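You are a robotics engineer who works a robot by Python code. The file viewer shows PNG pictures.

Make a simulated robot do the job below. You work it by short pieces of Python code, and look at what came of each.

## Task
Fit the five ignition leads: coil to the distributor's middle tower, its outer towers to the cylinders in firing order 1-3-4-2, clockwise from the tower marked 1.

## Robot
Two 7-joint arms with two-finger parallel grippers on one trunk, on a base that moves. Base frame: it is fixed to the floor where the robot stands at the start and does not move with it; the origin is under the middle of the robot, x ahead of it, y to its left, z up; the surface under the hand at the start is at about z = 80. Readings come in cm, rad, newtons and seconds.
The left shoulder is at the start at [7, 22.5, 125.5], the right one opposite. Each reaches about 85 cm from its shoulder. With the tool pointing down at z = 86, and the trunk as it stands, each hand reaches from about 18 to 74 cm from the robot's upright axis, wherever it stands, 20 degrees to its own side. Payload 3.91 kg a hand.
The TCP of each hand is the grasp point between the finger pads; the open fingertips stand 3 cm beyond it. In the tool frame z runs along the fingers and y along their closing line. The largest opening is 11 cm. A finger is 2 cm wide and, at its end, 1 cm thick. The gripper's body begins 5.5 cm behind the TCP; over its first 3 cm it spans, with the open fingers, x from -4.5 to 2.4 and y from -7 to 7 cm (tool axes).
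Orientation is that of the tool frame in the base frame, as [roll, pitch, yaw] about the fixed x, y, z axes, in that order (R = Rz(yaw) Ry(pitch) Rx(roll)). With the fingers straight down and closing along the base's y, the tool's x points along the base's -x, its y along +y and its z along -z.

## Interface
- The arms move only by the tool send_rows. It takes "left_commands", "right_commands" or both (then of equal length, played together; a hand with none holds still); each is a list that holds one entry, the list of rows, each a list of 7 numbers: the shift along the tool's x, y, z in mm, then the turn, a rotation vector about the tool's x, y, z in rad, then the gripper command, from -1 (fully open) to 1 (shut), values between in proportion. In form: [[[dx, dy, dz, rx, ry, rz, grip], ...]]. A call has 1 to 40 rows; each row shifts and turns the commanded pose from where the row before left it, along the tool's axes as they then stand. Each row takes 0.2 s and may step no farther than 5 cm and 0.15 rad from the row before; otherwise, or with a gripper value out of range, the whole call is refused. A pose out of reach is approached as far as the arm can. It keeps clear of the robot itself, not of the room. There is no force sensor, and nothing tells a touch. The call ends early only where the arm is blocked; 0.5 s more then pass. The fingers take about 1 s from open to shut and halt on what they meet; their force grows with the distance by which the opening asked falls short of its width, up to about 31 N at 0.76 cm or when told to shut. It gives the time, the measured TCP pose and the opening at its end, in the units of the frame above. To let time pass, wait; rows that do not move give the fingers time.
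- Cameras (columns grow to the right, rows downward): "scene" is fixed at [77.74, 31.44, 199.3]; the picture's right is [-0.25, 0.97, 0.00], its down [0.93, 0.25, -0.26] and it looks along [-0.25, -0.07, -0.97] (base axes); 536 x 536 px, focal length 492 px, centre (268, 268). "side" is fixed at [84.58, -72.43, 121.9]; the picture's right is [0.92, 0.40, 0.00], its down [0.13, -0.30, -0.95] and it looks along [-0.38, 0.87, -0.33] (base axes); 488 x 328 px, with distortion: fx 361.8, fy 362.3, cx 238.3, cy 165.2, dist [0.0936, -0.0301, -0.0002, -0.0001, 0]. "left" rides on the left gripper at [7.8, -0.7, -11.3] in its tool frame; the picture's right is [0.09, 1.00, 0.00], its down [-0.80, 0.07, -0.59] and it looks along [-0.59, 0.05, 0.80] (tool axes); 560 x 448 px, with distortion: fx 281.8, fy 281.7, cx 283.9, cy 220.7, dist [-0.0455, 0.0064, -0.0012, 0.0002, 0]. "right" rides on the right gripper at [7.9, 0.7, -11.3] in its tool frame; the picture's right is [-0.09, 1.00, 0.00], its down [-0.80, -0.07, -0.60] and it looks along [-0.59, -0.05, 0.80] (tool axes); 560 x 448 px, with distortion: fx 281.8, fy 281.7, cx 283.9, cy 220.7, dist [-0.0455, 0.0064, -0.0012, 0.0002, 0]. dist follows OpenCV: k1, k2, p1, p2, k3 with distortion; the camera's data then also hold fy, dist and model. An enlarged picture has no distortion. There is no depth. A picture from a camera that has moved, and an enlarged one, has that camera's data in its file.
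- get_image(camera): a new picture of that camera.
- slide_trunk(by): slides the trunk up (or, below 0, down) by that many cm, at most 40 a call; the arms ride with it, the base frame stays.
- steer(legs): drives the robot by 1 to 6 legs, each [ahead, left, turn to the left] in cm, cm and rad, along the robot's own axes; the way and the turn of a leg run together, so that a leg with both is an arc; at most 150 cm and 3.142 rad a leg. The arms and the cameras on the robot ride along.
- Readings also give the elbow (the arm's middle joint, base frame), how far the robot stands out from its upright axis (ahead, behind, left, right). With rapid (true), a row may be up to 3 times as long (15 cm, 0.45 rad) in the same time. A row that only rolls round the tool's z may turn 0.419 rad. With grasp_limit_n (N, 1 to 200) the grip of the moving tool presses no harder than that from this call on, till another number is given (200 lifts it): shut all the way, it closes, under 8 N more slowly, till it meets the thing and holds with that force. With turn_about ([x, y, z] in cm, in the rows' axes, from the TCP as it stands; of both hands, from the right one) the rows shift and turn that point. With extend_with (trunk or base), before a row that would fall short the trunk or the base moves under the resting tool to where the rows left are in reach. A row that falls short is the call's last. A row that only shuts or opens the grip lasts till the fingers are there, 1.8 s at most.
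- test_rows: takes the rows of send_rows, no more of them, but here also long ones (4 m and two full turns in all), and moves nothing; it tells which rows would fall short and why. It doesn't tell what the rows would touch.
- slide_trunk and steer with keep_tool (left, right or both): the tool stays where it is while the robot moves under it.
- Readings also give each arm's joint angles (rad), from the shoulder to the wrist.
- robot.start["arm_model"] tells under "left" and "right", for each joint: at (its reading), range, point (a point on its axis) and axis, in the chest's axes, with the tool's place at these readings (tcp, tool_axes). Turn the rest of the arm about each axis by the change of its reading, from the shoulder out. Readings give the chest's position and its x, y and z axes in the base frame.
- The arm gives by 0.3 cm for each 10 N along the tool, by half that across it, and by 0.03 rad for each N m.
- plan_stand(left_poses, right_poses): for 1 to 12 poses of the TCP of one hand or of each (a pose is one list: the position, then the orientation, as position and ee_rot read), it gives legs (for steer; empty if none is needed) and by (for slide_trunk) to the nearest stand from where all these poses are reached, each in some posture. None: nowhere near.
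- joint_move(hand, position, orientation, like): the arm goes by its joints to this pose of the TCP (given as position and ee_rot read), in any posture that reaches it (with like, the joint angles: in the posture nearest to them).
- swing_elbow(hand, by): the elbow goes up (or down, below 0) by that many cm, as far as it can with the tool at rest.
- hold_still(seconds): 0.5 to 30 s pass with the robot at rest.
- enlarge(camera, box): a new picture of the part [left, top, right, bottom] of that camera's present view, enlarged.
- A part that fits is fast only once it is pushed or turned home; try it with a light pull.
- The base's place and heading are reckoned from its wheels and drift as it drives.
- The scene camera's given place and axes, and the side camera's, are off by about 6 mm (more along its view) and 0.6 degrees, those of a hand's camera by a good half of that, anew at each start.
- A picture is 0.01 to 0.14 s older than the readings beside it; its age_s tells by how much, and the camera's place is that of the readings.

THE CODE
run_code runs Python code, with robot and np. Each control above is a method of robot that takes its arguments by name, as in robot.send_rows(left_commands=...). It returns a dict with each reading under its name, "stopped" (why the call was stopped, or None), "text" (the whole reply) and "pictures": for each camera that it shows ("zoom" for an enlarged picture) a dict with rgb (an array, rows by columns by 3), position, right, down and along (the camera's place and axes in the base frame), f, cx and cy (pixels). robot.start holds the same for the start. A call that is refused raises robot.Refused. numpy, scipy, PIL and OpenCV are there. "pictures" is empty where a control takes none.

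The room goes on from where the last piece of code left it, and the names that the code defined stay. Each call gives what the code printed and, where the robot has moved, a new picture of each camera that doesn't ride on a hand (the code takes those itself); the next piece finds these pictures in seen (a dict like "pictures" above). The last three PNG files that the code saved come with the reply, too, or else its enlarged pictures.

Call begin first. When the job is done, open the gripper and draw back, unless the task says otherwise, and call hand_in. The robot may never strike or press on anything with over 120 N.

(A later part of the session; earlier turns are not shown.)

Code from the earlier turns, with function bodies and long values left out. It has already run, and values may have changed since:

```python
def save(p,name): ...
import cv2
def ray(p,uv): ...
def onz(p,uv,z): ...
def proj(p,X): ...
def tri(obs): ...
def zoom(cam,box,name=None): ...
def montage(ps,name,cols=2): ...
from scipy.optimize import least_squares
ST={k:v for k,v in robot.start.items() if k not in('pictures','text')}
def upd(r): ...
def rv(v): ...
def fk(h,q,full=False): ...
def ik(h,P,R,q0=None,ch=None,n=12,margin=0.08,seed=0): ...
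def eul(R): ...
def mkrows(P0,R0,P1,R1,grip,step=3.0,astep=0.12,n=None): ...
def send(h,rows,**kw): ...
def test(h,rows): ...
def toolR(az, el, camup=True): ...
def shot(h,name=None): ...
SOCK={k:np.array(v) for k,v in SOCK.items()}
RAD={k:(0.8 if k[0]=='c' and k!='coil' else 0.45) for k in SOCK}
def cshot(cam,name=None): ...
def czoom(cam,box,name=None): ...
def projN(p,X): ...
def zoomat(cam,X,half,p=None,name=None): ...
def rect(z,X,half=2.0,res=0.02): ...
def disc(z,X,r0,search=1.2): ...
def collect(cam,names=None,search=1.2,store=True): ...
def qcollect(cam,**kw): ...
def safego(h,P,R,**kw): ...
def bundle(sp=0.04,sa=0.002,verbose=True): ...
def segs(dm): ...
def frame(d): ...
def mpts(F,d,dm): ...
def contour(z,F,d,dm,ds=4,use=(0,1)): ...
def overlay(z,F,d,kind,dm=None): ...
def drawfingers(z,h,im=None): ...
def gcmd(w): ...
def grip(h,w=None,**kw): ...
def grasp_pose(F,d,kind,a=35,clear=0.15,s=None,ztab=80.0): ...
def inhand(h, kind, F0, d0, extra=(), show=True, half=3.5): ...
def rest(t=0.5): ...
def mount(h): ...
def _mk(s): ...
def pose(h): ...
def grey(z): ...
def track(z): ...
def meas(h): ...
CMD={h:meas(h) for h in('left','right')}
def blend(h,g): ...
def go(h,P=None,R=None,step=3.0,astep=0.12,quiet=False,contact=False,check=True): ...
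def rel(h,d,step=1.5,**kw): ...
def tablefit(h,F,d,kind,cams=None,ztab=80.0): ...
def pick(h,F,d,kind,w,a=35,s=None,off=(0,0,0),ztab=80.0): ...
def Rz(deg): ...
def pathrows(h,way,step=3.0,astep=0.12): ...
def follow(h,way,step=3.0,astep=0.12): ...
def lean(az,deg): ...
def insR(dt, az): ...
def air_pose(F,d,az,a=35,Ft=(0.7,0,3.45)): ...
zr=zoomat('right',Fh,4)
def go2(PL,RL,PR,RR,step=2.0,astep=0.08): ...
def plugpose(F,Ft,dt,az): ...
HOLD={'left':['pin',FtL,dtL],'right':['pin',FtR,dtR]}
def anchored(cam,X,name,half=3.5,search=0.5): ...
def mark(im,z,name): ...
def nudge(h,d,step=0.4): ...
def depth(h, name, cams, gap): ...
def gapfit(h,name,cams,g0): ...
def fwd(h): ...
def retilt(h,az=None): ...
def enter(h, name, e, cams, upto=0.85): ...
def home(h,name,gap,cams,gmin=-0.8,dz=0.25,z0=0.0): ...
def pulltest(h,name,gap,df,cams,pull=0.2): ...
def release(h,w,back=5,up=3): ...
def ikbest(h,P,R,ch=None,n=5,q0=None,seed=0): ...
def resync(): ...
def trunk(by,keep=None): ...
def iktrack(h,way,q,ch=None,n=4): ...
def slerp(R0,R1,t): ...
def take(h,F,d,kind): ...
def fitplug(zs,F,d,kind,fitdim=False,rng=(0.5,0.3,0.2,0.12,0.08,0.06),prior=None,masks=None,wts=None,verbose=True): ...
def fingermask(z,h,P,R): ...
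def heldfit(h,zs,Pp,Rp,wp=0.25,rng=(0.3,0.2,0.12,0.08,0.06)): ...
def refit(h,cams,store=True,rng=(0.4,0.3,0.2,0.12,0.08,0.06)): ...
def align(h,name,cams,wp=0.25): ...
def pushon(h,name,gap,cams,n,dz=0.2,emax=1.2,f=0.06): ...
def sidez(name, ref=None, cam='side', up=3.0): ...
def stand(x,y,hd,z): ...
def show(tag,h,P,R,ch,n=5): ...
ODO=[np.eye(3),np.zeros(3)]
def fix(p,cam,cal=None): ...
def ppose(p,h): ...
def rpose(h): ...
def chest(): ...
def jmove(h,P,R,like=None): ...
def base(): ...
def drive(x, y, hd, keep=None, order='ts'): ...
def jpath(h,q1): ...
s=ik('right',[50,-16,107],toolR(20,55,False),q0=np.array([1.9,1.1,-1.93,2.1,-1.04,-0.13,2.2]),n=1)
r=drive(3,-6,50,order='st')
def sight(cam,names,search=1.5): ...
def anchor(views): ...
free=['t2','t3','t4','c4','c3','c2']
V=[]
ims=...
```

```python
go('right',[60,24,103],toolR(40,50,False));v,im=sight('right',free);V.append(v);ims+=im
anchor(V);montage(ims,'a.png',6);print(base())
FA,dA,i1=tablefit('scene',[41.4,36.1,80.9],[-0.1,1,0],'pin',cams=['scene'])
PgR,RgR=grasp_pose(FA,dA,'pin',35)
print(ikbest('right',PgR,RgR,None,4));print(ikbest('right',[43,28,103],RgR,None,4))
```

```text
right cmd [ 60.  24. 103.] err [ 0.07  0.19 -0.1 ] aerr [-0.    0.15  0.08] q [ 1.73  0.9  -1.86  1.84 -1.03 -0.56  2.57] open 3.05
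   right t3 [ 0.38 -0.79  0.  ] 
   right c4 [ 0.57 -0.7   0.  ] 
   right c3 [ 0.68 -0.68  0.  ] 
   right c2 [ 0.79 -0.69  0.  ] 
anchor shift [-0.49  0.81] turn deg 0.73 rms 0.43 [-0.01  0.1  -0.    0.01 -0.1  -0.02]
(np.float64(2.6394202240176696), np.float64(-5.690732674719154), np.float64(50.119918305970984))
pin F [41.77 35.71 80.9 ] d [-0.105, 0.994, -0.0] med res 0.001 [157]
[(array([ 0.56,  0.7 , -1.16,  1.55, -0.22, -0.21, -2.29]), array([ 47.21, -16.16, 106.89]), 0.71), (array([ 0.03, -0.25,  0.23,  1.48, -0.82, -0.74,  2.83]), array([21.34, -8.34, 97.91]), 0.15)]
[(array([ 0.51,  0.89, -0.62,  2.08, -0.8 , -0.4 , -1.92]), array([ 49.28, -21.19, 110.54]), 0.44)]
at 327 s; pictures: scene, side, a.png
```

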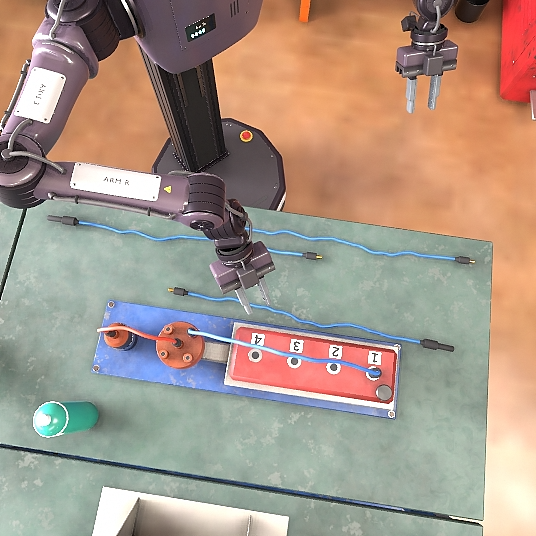

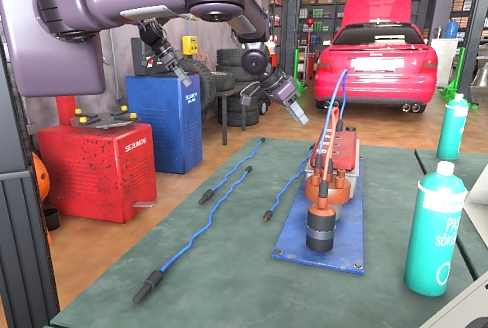

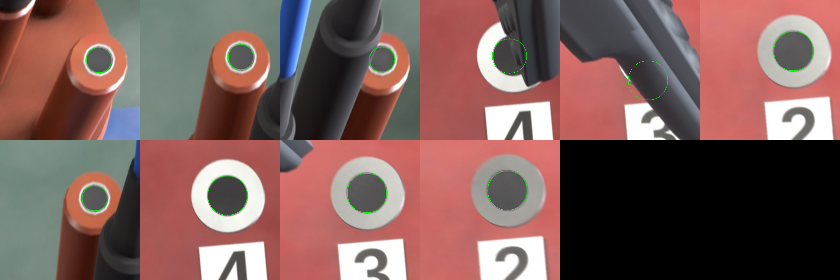

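```python
way=[([46,28,103],toolR(80,45,False)),([44,30,100],toolR(92,40,False)@Rz(-90)),([42.5,32,95],toolR(96,37,False)@Rz(-175)),(PgR+[0,0,4],RgR)]
follow('right',way,step=3,astep=0.14);print(ST['right_elbow'])
FA,dA,i1,e=pick('right',FA,dA,'pin',3.0,a=35,s=-1.35)
montage(i1,'a.png')
```

```text
right cmd [ 46.  28. 103.] err [-0.05  0.01 -0.09] aerr [ 0.42 -0.09 -0.1 ] q [ 1.7   0.97 -1.9   2.09 -0.63 -0.44  1.96] open 3.05
right cmd [ 44.  30. 100.] err [0.02 0.01 0.15] aerr [ 0.03 -0.24  0.06] q [ 1.75  0.91 -2.16  2.01 -0.25 -0.29  0.14] open 3.05
right cmd [42.5 32.  95. ] err [0.01 0.05 0.01] aerr [ 0.13  0.03 -0.03] q [ 1.58  0.82 -2.16  1.88 -0.06 -0.27 -1.49] open 3.05
right cmd [42.11 32.49 86.69] err [0.03 0.1  0.03] aerr [0.22 0.07 0.14] q [ 1.35  0.71 -2.17  1.68  0.16 -0.24 -1.7 ] open 3.05
[53.15, -9.78, 120.84]
right cmd [42.11 32.49 85.19] err [-0.09  0.06  0.14] aerr [0.16 0.07 0.2 ] q [ 1.31  0.69 -2.18  1.64  0.18 -0.23 -1.71] open 3.05
pin F [41.64 35.98 80.9 ] d [-0.102, 0.995, -0.0] med res 0.009 [151]
right cmd [42.01 32.68 82.69] err [-0.16 -0.09  0.13] aerr [ 0.06 -0.02 -0.35] q [ 1.25  0.64 -2.18  1.56  0.23 -0.22 -1.73] open 3.05
at 338 s; pictures: scene, side, a.png
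```

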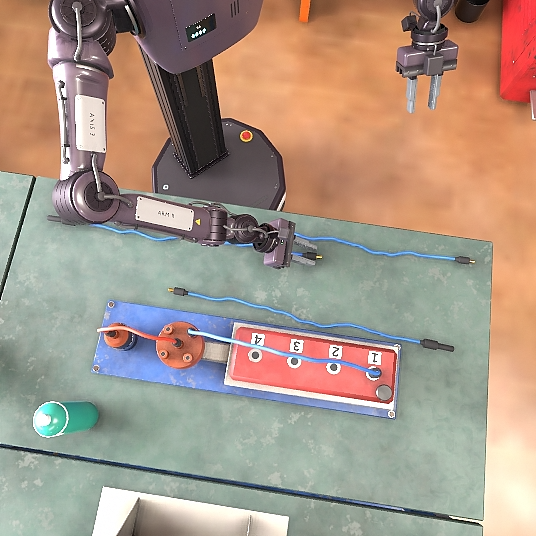

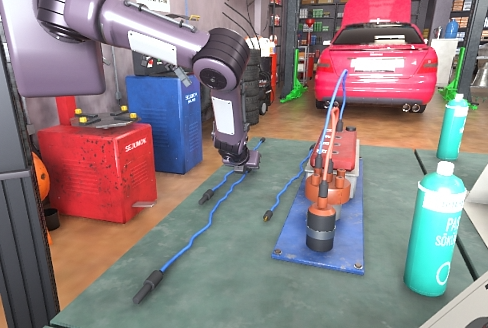

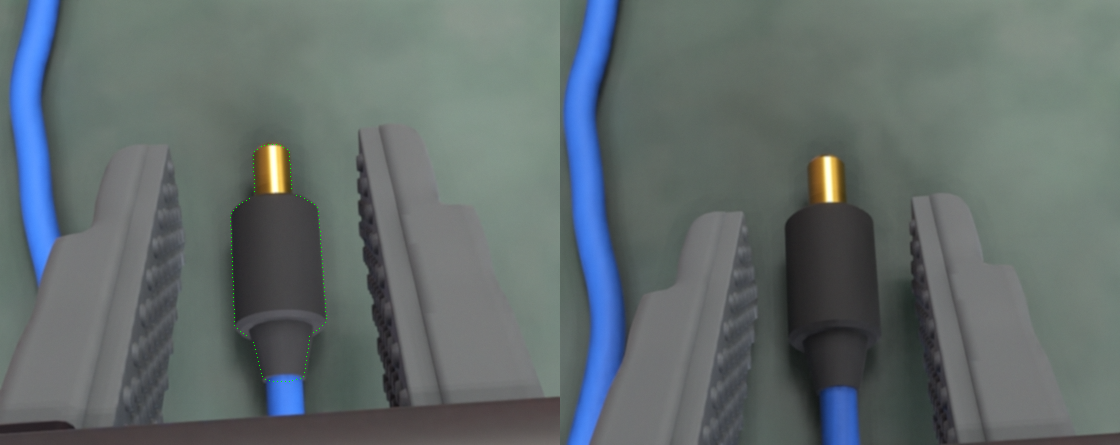

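```python
nudge('right',-0.18*dA+[0,0,-0.08])
grip('right');HOLD['right']=['pin',np.array([0.45,0,3.72]),np.array([0.574,0,0.819])]
rel('right',[0,-1,5])
i1=refit('right',['right','scene'])
go('right',[44,26,104],step=2)
trunk(16)
way=[([47,22,135],toolR(85,25))]
print(test('right',pathrows('right',way,4,0.2)))
montage(i1,'a.png')
```

```text
right opening 1.54
right cmd [42.03 31.5  87.61] err [-0.25  0.02  0.03] aerr [-0.27 -0.02 -0.01] q [ 1.35  0.76 -2.16  1.74  0.14 -0.27 -1.72] open 1.54
right held [0.41 0.02 3.55] [0.707, -0.022, 0.707] a 45.0 was [0.45 0.   3.72]
right cmd [ 44.  26. 104.] err [-0.07 -0.04  0.  ] aerr [-0.28 -0.02  0.03] q [ 1.72  1.16 -2.07  2.17 -0.26 -0.23 -1.6 ] open 1.54
chest [3.44, -5.46, 143.56] [array([  9.79,  48.66, 123.76]), array([ 43.93,  25.95, 119.92])]
every row is in reach
at 347 s; pictures: scene, side, a.png
```

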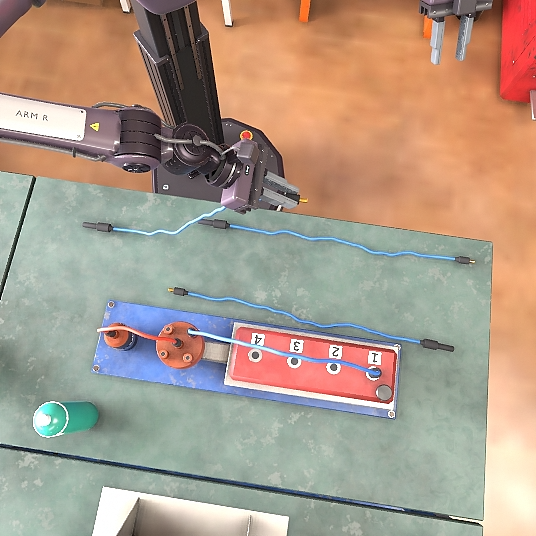

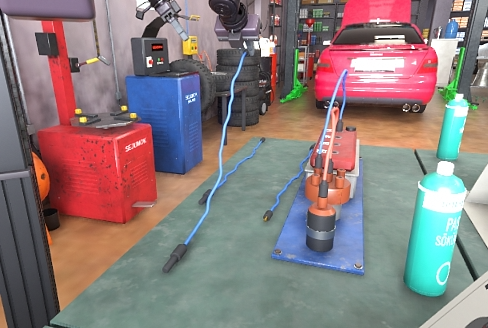

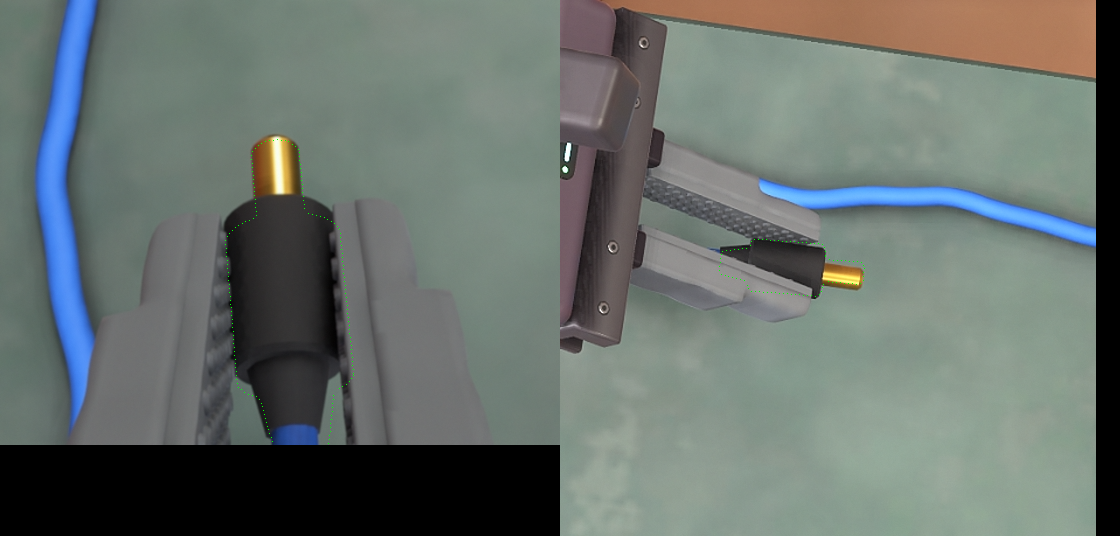

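```python
HOLD['right']=['pin',np.array([0.45,0,3.72]),np.array([0.574,0,0.819])]
follow('right',[([47,20,135],toolR(85,25)),([50,22,145],toolR(75,20))],step=1.2,astep=0.04);rest(3)
way=[([52,20,145],toolR(60,15)@Rz(45)),([53,18,145],toolR(50,20)@Rz(90))]
for P,R in way: print(-R@HOLD['right'][2])
print(test('right',pathrows('right',way,4,0.2)))
```

```text
right cmd [ 47.  20. 135.] err [ 0.09 -0.02 -0.06] aerr [0.14 0.23 0.08] q [ 1.93  1.56 -1.81  2.43 -0.54 -0.18 -1.38] open 1.54
right cmd [ 50.  22. 145.] err [ 0.19 -0.07  0.07] aerr [ 0.3  -0.26 -0.01] q [ 2.09  1.41 -1.64  2.34 -0.77 -0.25 -1.07] open 1.54
[-0.8  -0.57 -0.18]
[-0.93 -0.22  0.28]
every row is in reach
at 356 s; pictures: scene, side
```

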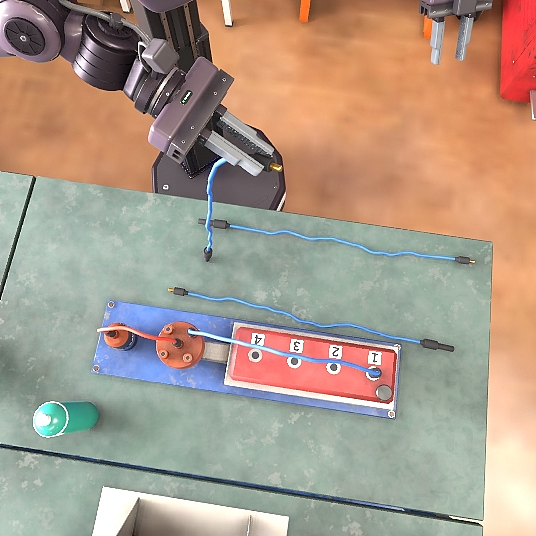

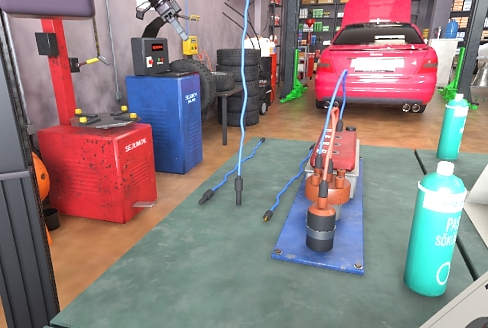

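```python
way=[([53,23,145],toolR(62,20)@Rz(45)),([55,24,143],toolR(52,30)@Rz(90)),([55,24,139],toolR(45,45)@Rz(125))]
for P,R in way: print(-R@HOLD['right'][2])
follow('right',way,step=1.2,astep=0.05);rest(4)
```

```text
[-0.78 -0.61 -0.1 ]
[-0.89 -0.21  0.41]
[-0.58  0.09  0.81]
right cmd [ 53.  23. 145.] err [-0.   -0.01  0.16] aerr [-0.13 -0.07  0.01] q [ 2.16  1.25 -1.7   2.29 -0.93 -0.47 -0.05] open 1.54
right cmd [ 55.  24. 143.] err [-0.27 -0.01  0.06] aerr [-0.1  -0.09 -0.15] q [ 2.13  1.04 -1.64  2.14 -1.23 -0.46  0.99] open 1.54
right cmd [ 55.  24. 139.] err [-0.11  0.14 -0.03] aerr [-0.19 -0.22  0.16] q [ 2.28  0.86 -1.89  2.   -1.3  -0.22  1.8 ] open 1.54
at 373 s; pictures: scene, side
```

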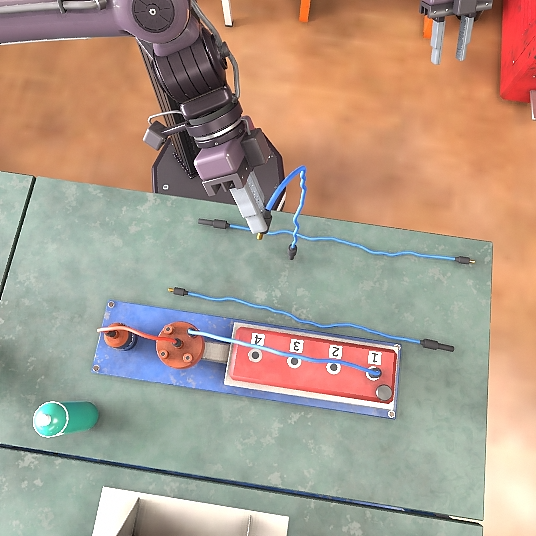

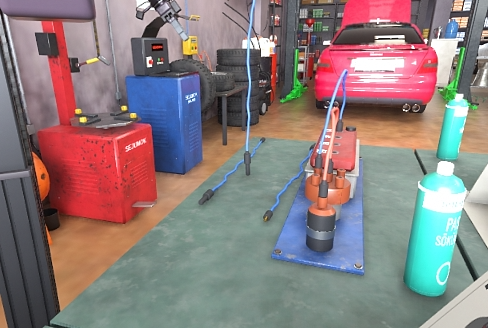

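```python
S=cshot('scene');D_=cshot('side');X0,e=tri([(S,(292,253)),(D_,(247.5,164))]);print(X0,e)
za=zoomat('side',X0,6);zb=zoomat('scene',X0,6)
Fh,dh,_=fitplug([za,zb],X0,[0,0,-1],'boot',rng=(1.0,0.8,0.5,0.3,0.2,0.12,0.08))
Pa,Ra=air_pose(Fh,dh,45,35,(0.95,0,3.65));back=-np.array([np.cos(np.radians(45)),np.sin(np.radians(45)),0])
grip('left',4.6)
follow('left',[([25,24,108],toolR(40,55,False)),(Pa+back*10+[0,0,2],Ra),(Pa+back*4,Ra)],step=2.5);rest(2)
zr=zoomat('left',Fh,5);za=zoomat('side',Fh,6);zb=zoomat('scene',Fh,6)
Fh,dh,_=fitplug([za,zb],Fh,dh,'boot');F2,d2,_=fitplug([zr],Fh,dh,'boot',prior=lambda F,d:np.r_[0.1*(F-Fh),2*(d-dh)])
montage([overlay(z,Fh,dh,'boot') for z in(zr,za,zb)]+[shot('left')],'a.png')
```

```text
[43.41 29.64 84.4 ] [0.03, 0.03]
boot F [43.36 29.59 84.66] d [0.041, 0.016, -0.999] med res 0.002 [229, 164]
left opening 4.62
NOT RUN: left hand would fall short: row 7 (row 7: joint 5, 7 at its end (1 is at the shoulder); short by 1.9 cm and 0.017 rad; another posture of the arm reaches the last pose; with extend_with the robot looks for a place from which the rows are in reach)
Traceback (most recent call last):
  File "code79", line 7, in <module>
    follow('left',[([25,24,108],toolR(40,55,False)),(Pa+back*10+[0,0,2],Ra),(Pa+back*4,Ra)],step=2.5);rest(2)
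    ~~~~~~^^^^^^^^^^^^^^^^^^^^^^^^^^^^^^^^^^^^^^^^^^^^^^^^^^^^^^^^^^^^^^^^^^^^^^^^^^^^^^^^^^^^^^^^^^^
  File "code27", line 10, in follow
    if 'every row is in reach' not in t: print('NOT RUN:',t);raise RuntimeError('out of reach')
                                                             ^^^^^^^^^^^^^^^^^^^^^^^^^^^^^^^^^^
RuntimeError: out of reach
at 374 s; pictures: scene, side, 1299_zoom.png, 1301_zoom.png
```

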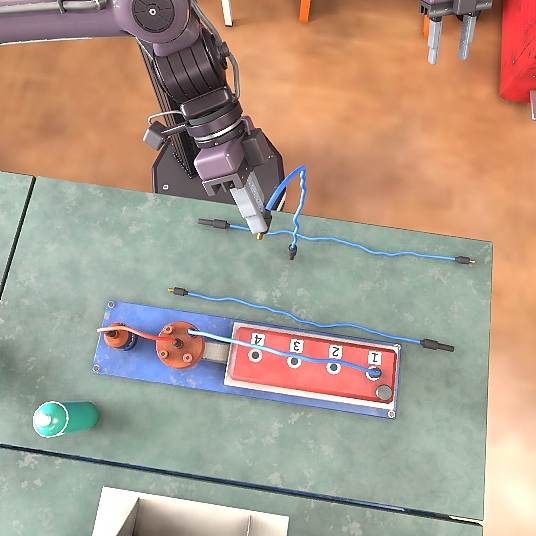

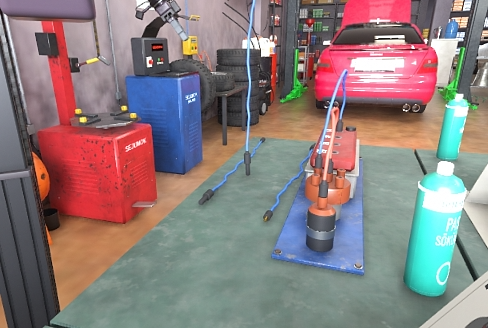

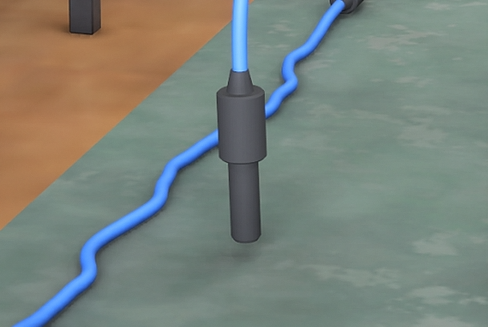

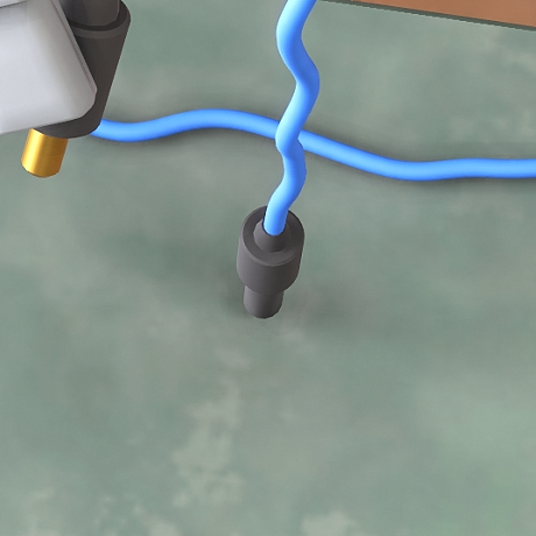

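```python
rel('right',[0,0,3],step=0.4);Fh=Fh+[0,0,3];AZ=25
Pa,Ra=air_pose(Fh,dh,AZ,35,(0.95,0,3.65));back=-np.array([np.cos(np.radians(AZ)),np.sin(np.radians(AZ)),0])
follow('left',[([26,32,106],toolR(20,55,False)),(Pa+back*9+[0,0,2],Ra),(Pa+back*4,Ra)],step=2.5);rest(3)
zr=zoomat('left',Fh,5);za=zoomat('side',Fh,6);zb=zoomat('scene',Fh,6)
Fh,dh,_=fitplug([za,zb],Fh,dh,'boot',rng=(0.8,0.5,0.3,0.2,0.12,0.08));F2,d2,_=fitplug([zr],Fh,dh,'boot',prior=lambda F,d:np.r_[0.1*(F-Fh),2*(d-dh)])
montage([overlay(z,Fh,dh,'boot') for z in(zr,za,zb)]+[shot('left')],'a.png')
```

```text
right cmd [ 54.97  24.03 141.99] err [ 0.01  0.01 -0.05] aerr [-0.14 -0.16  0.08] q [ 2.39  0.83 -1.94  1.97 -1.29 -0.14  1.8 ] open 1.54
left cmd [ 26.  32. 106.] err [-0.13  0.26  0.13] aerr [-0.09  0.14  0.03] q [ 1.43  0.78 -2.02  2.1  -0.54 -0.71  2.  ] open 4.62
left cmd [33.87 25.18 93.14] err [ 0.11 -0.13  0.15] aerr [ 0.09 -0.02  0.2 ] q [ 1.13  0.3  -2.1   1.62 -0.25 -0.85  1.99] open 4.62
left cmd [38.4  27.29 91.14] err [-0.11 -0.1  -0.24] aerr [-0.21  0.2  -0.2 ] q [ 1.09  0.2  -2.06  1.38 -0.27 -0.73  1.98] open 4.62
boot F [43.59 29.44 87.66] d [0.043, 0.016, -0.999] med res 0.002 [234, 166]
boot F [43.49 29.32 87.7 ] d [0.026, 0.017, -1.0] med res 0.006 [260]
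at 386 s; pictures: scene, side, a.png
```

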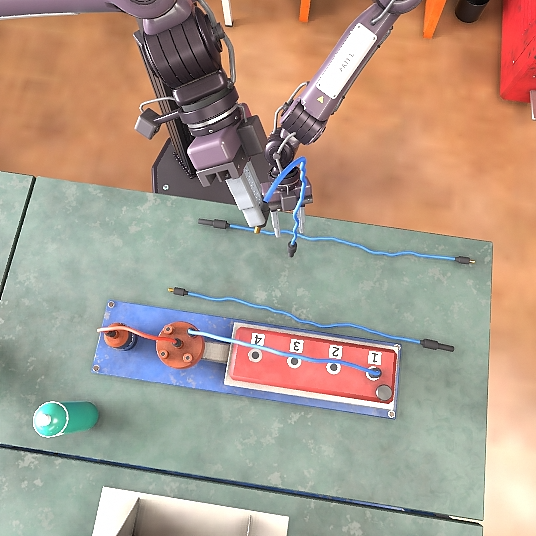

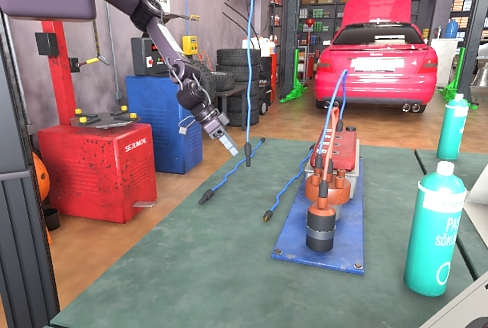

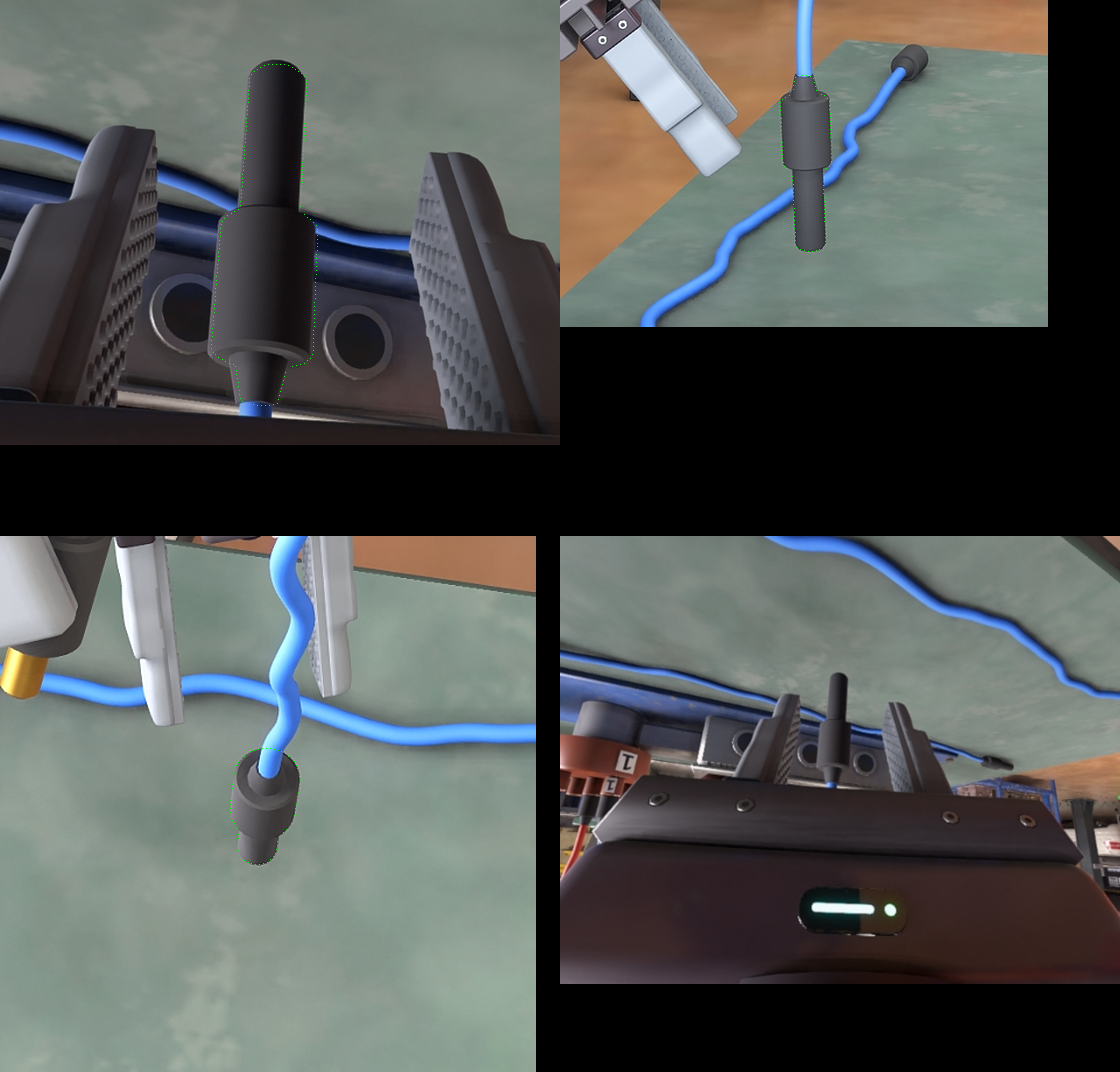

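```python
Fm=(Fh+F2)/2;Pa,Ra=air_pose(Fm,dh,AZ,38,(0.9,0,3.7))
go('left',Pa,Ra,step=0.6);rest(1.5)
HOLD['left']=['boot',np.array([0.9,0,3.7]),np.array([0.616,0,0.788])]
i0=refit('left',['left','side'])
grip('left')
i1=refit('left',['left','side'])
montage(i0+i1,'a.png')
```

```text
left cmd [41.97 28.66 91.07] err [ 0.04  0.14 -0.  ] aerr [-0.19 -0.02 -0.19] q [ 1.09  0.12 -2.08  1.24 -0.21 -0.67  1.96] open 4.62
left held [ 0.85 -0.01  3.68] [0.618, 0.001, 0.786] a 38.2 was [0.9 0.  3.7]
left opening 2.01
left held [0.81 0.02 3.74] [0.616, -0.004, 0.788] a 38.0 was [ 0.85 -0.01  3.68]
at 392 s; pictures: scene, side, a.png
```

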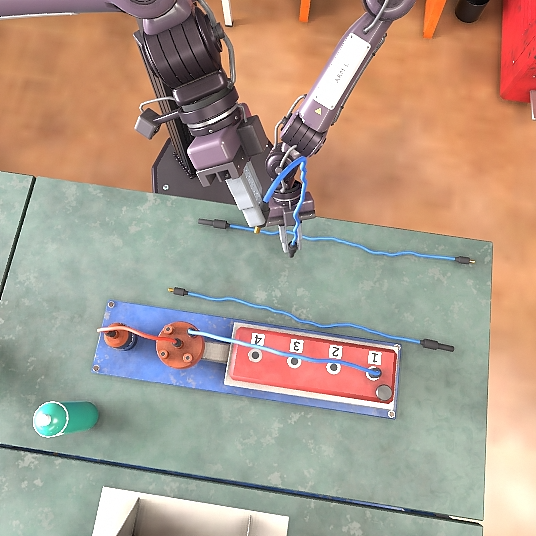

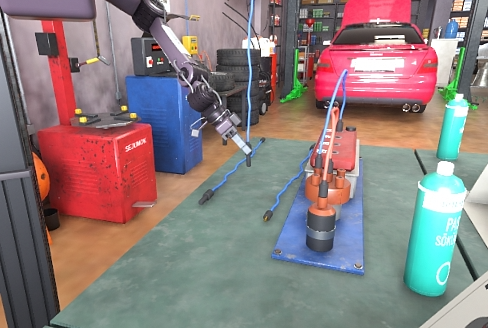

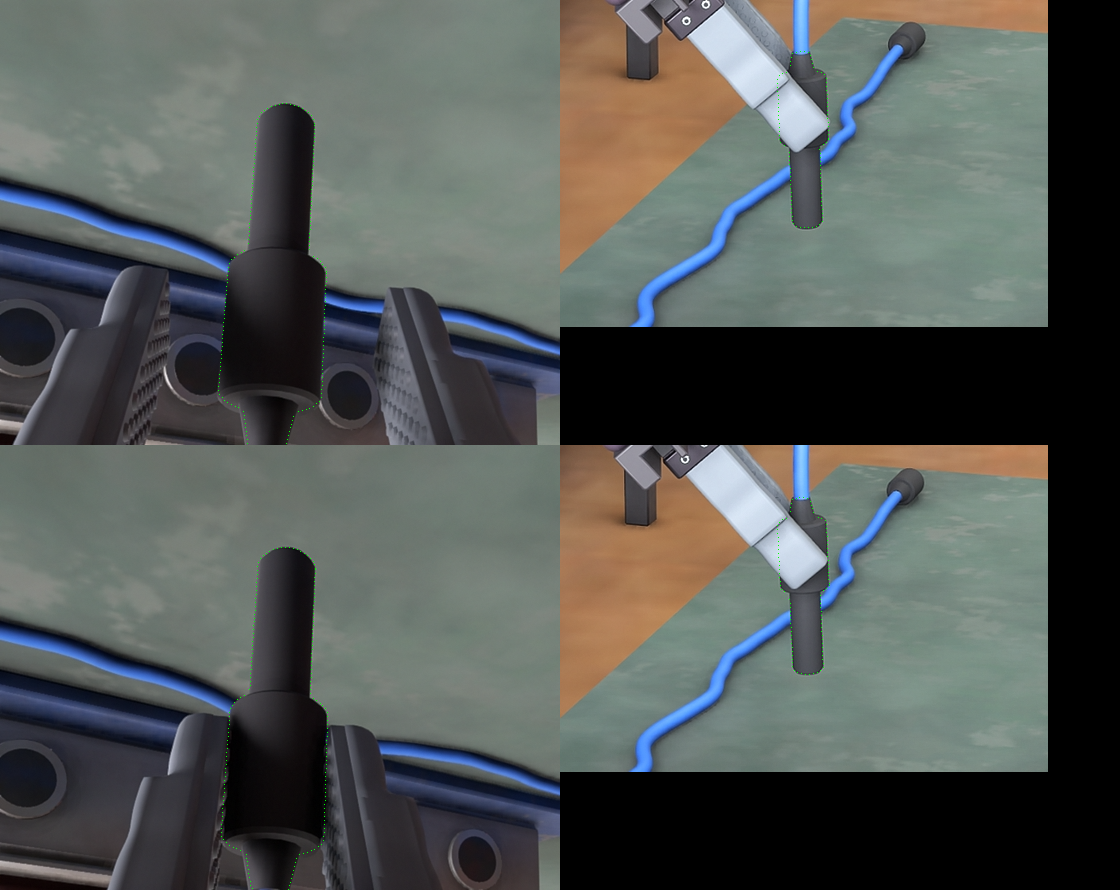

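```python
PL,RL=plugpose([42,30,108],*HOLD['left'][1:],15);PR,RR=plugpose([60,18,136],*HOLD['right'][1:],65)
go2(PL,RL,PR,RR)
PL,RL=plugpose([43,29,121],*HOLD['left'][1:],10);PR,RR=plugpose([64,10,134],*HOLD['right'][1:],90)
go2(PL,RL,PR,RR)
trunk(-19)
print(ST['right_elbow'])
way=[plugpose(SOCK['t3']+[0,0,21],*HOLD['right'][1:],115),plugpose(SOCK['t3']+[0,0,0],*HOLD['right'][1:],115)]
print(test('right',pathrows('right',way,3,0.12)))
```

```text
left [ 40.4   29.55 111.44] err [-0.17  0.1  -0.2 ] q [ 1.42  0.4  -1.77  1.77 -0.77 -0.6   2.1 ]
right [ 59.25  16.4  139.3 ] err [0.12 0.01 0.06] q [ 2.33  1.19 -1.88  1.95 -1.31  0.12  2.11]
left [ 41.36  28.69 124.44] err [0.11 0.17 0.22] q [ 1.66  0.39 -1.58  1.84 -1.07 -0.36  2.24]
right [ 64.     8.23 137.3 ] err [-0.11 -0.05 -0.05] q [ 2.33  1.44 -1.88  1.78 -1.39  0.38  1.34]
chest [3.51, -5.66, 124.57] [array([ 41.47,  28.8 , 105.65]), array([ 63.91,   8.13, 118.22])]
[49.87, -30.81, 128.5]
every row is in reach
at 401 s; pictures: scene, side
```

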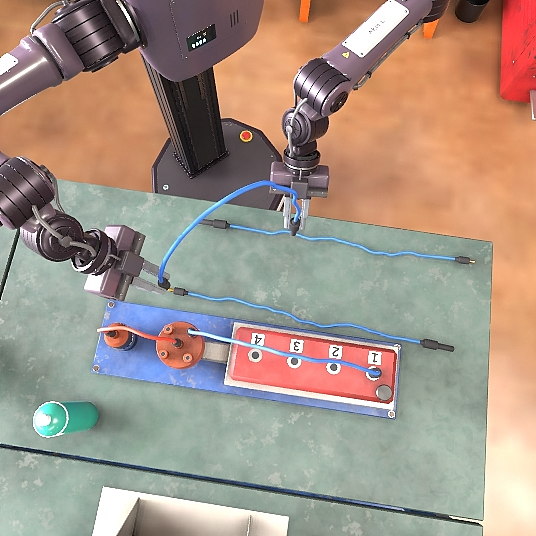

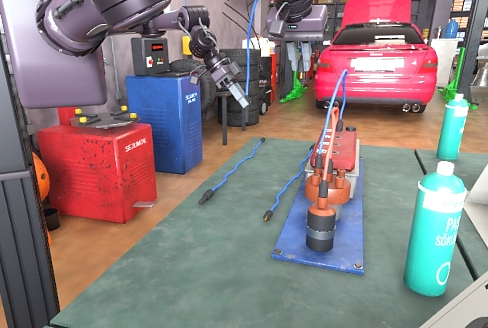

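```python
AZ=122
way=[plugpose(SOCK['t3']+[2,0,22],*HOLD['right'][1:],AZ),plugpose(SOCK['t3']+[2.5,0.5,11],*HOLD['right'][1:],AZ),plugpose(SOCK['t3']+[2,0.5,4],*HOLD['right'][1:],AZ),plugpose(SOCK['t3']+[0,0,-1],*HOLD['right'][1:],AZ)]
print(test('right',pathrows('right',way,3,0.12)))
follow('right',way[:2],step=1.5,astep=0.06);print(ST['right_elbow'])
i1=refit('right',['right','side'],store=False)
montage(i1+[zoomat('side',[75,5,102],16),zoomat('scene',[75,5,102],14)],'a.png')
```

```text
right hand would fall short: row 5 (row 5: joint 3 at its end (1 is at the shoulder); short by 1.7 cm and 0.07 rad; another posture of the arm reaches the last pose; with extend_with the robot looks for a place from which the rows are in reach)
NOT RUN: right hand would fall short: row 3, 4 (row 3: joint 3 at its end (1 is at the shoulder); short by 1.7 cm and 0.07 rad; another posture of the arm reaches the last pose; with extend_with the robot looks for a place from which the rows are in reach)
Traceback (most recent call last):
  File "code83", line 5, in <module>
    follow('right',way[:2],step=1.5,astep=0.06);print(ST['right_elbow'])
    ~~~~~~^^^^^^^^^^^^^^^^^^^^^^^^^^^^^^^^^^^^^
  File "code27", line 10, in follow
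    if 'every row is in reach' not in t: print('NOT RUN:',t);raise RuntimeError('out of reach')
                                                             ^^^^^^^^^^^^^^^^^^^^^^^^^^^^^^^^^^
RuntimeError: out of reach
at 401 s; pictures: scene, side
```

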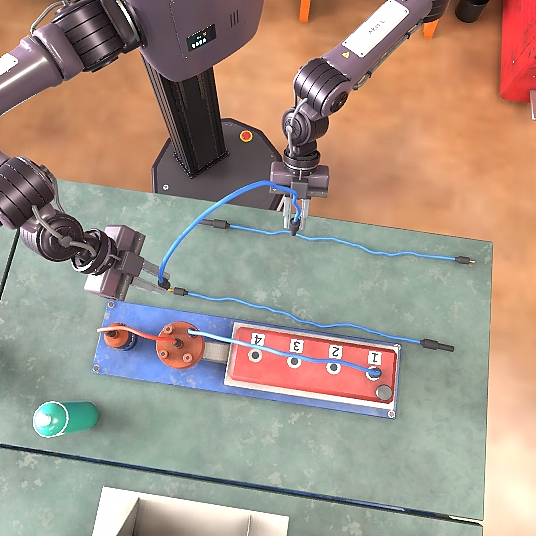

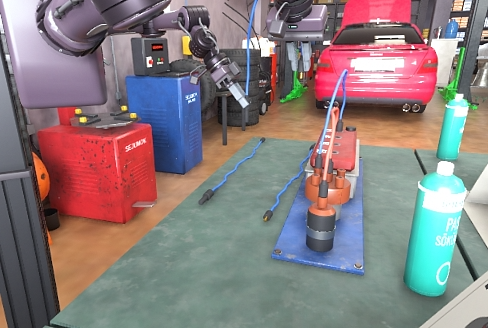

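```python
H=HOLD['right'][1:]
way=[plugpose(SOCK['t3']+[0.5,0,17.5],*H,115),plugpose(SOCK['t3']+[2.5,0.5,11],*H,AZ),plugpose(SOCK['t3']+[2,0.5,4],*H,AZ),plugpose(SOCK['t3']+[0,0,-1],*H,AZ)]
print(test('right',pathrows('right',way,3,0.12)))
follow('right',way[:2],step=1.5,astep=0.06);print(ST['right_elbow'])
i1=refit('right',['right','side'],store=False)
montage(i1+[zoomat('side',[75,5,102],16),zoomat('scene',[75,5,102],14)],'a.png')
```

```text
every row is in reach
right cmd [ 75.41  12.06 112.98] err [0.1  0.22 0.08] aerr [-0.04  0.   -0.07] q [ 2.09  0.85 -2.26  0.81 -1.3   1.01  0.47] open 1.54
right cmd [ 77.6   12.66 106.48] err [0.04 0.   0.03] aerr [-0.05  0.08 -0.17] q [ 1.89  0.7  -2.46  0.57 -1.09  1.29  0.41] open 1.54
[53.73, -9.83, 130.29]
right held [ 0.71 -0.01  3.55] [0.57, -0.007, 0.822] a 34.8 was [0.45 0.   3.72]
at 405 s; pictures: scene, side, a.png
```

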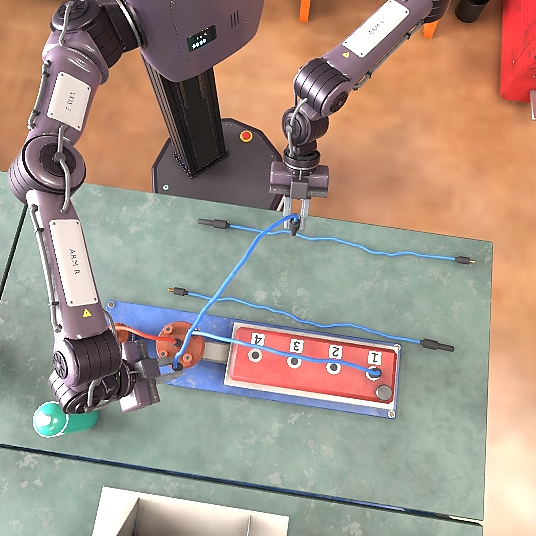

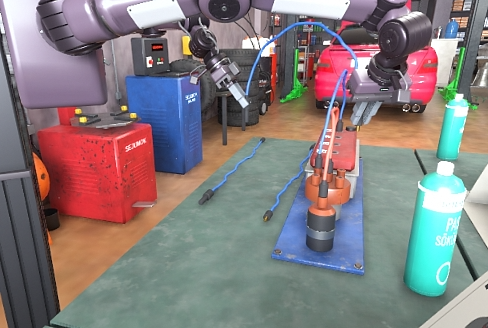

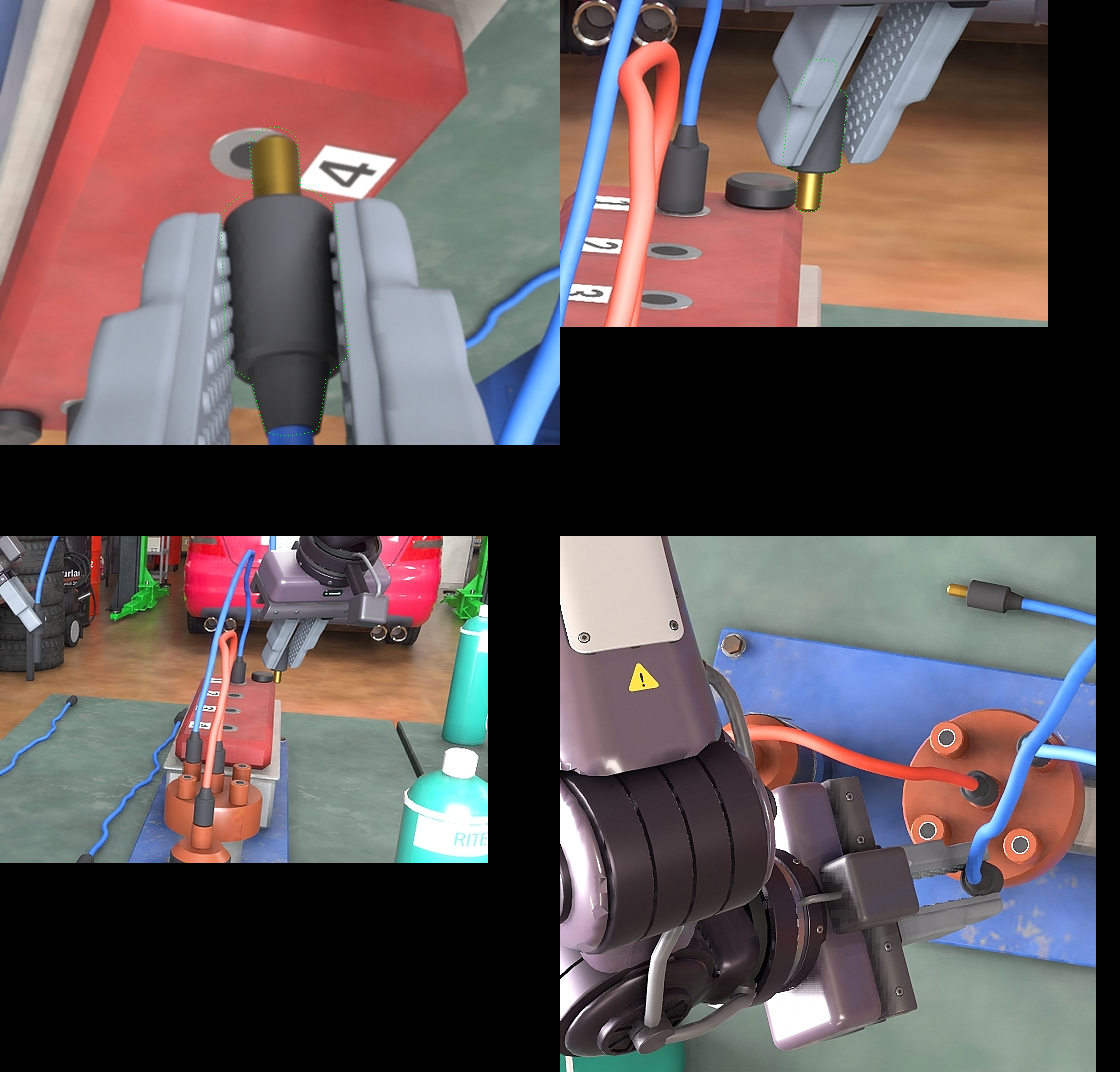

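```python
follow('right',[plugpose(SOCK['t3']+[2,0.5,4.5],*H,AZ),plugpose(SOCK['t3']+[0,0,3.5],*H,AZ),plugpose(SOCK['t3']+[0,0,2.5],*H,AZ)],step=0.8);rest()
e,d,i1=align('right','t3',['right','side','scene'])
montage(i1+[zoomat('side',[75,5,102],16)],'a.png')
```

```text
right cmd [77.1  12.66 99.98] err [-0.09 -0.02  0.11] aerr [-0.05  0.07 -0.15] q [ 1.74  0.76 -2.28  0.61 -1.04  1.14  0.4 ] open 1.54
right cmd [75.1  12.16 98.98] err [-0.07 -0.07 -0.2 ] aerr [-0.03  0.04 -0.12] q [ 1.74  0.88 -2.13  0.8  -1.09  0.96  0.4 ] open 1.54
right cmd [75.1  12.16 97.98] err [-0.04 -0.1  -0.04] aerr [0.19 0.   0.38] q [ 1.72  0.88 -2.12  0.79 -1.07  0.95  0.41] open 1.54
   right disc shift [ 0.1   0.02 -0.04] r 0.44 e 0.005 
   side disc shift [-0.01 -0.   -0.  ] r 0.43 e 0.015 
   scene disc shift [ 0.63  0.39 -0.09] r 0.42 e 0.072 BAD
right t3 tip-socket [0.05 0.07 0.95] tilt deg [ 0.37 -0.08] | hand-cam only [ 0.06 -0.02  1.07] | cmd [-0.01 -0.03  1.09] | in hand [ 0.45 -0.03  3.87] [ 0.58 -0.01  0.82]
at 410 s; pictures: scene, side, a.png
```

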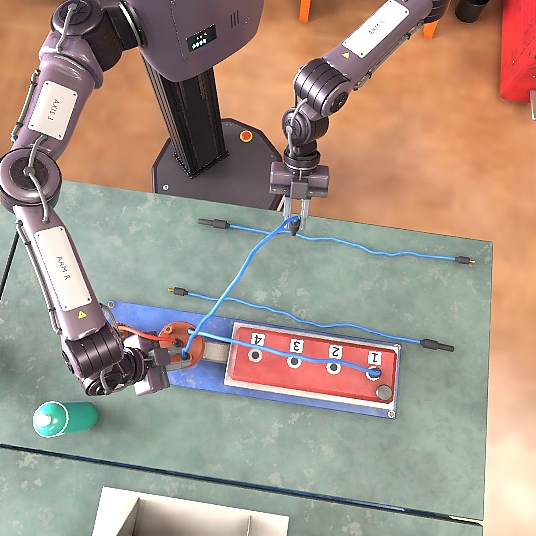

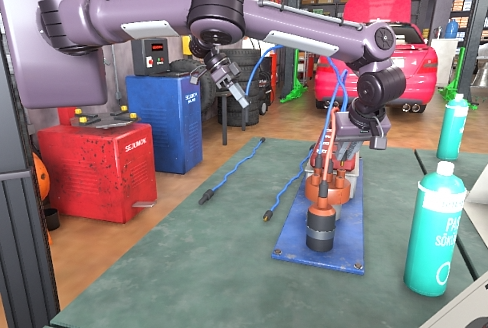

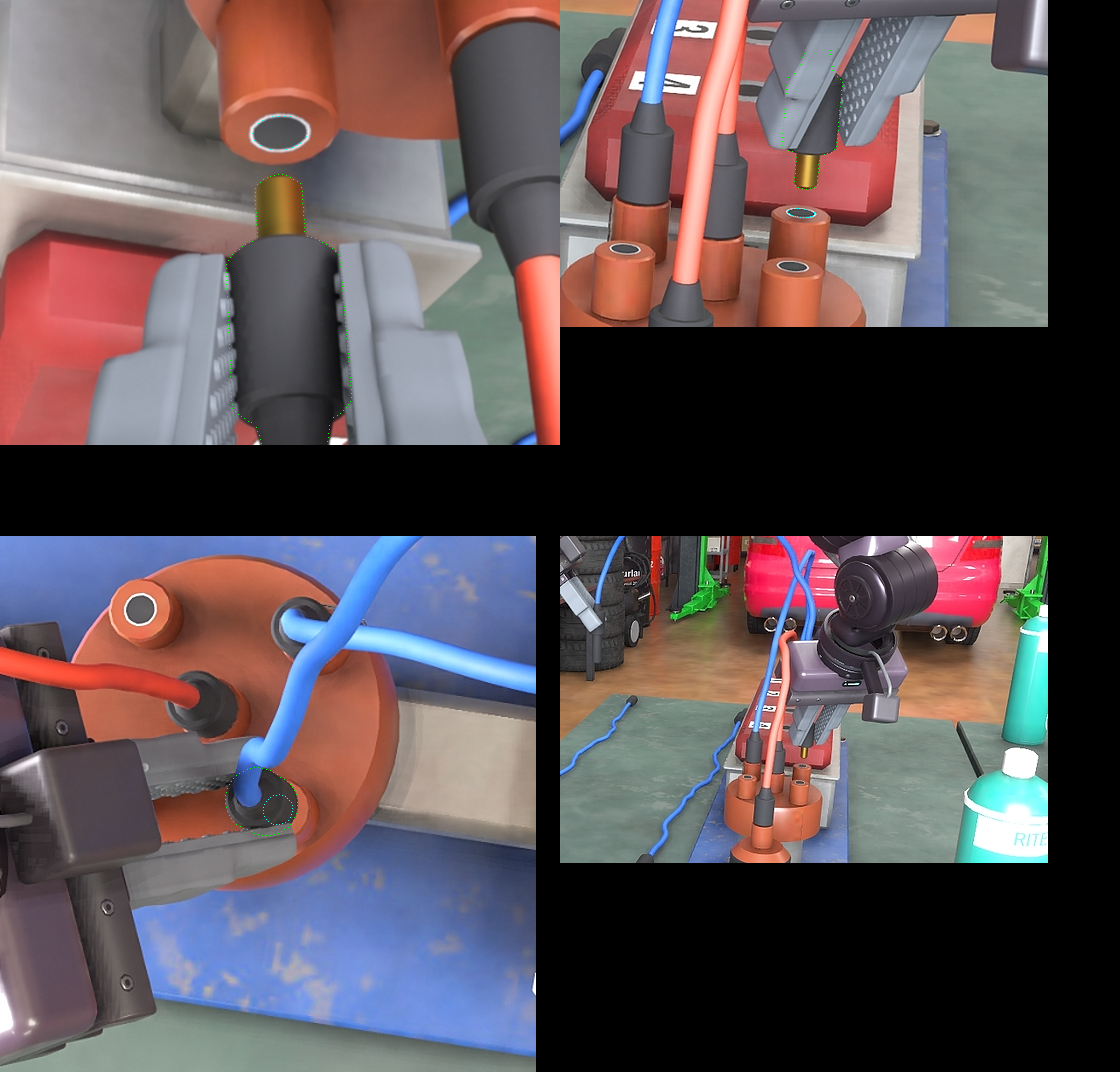

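```python
gap,i3=enter('right','t3',e,['right','side'])
if gap<0.9:
    gap,df,ims=home('right','t3',gap,['right','side'],z0=0.0);i3+=ims
montage(i3,'a.png')
```

```text
gap cmd 1.30 err [ 0.04 -0.05 -0.01]
gap cmd 1.05 err [-0.01  0.06  0.09]
gap cmd 0.85 err [ 0.08 -0.07  0.22]
gap cmd 0.60 err [-0.04 -0.    0.23] true gap 0.83 1.54
gap cmd 0.35 err [ 0.01 -0.07  0.28] true gap 0.63 1.54
gap cmd 0.10 err [ 0.13 -0.08  0.35] true gap 0.45 1.54
gap cmd -0.15 err [ 0.06 -0.23  0.6 ] true gap 0.45 1.54
gap cmd -0.40 err [ 0.13 -0.24  0.69] true gap 0.29 1.54
gap cmd -0.65 err [ 0.22 -0.24  0.47] true gap -0.18 1.54
at 420 s; pictures: scene, side, a.png
```

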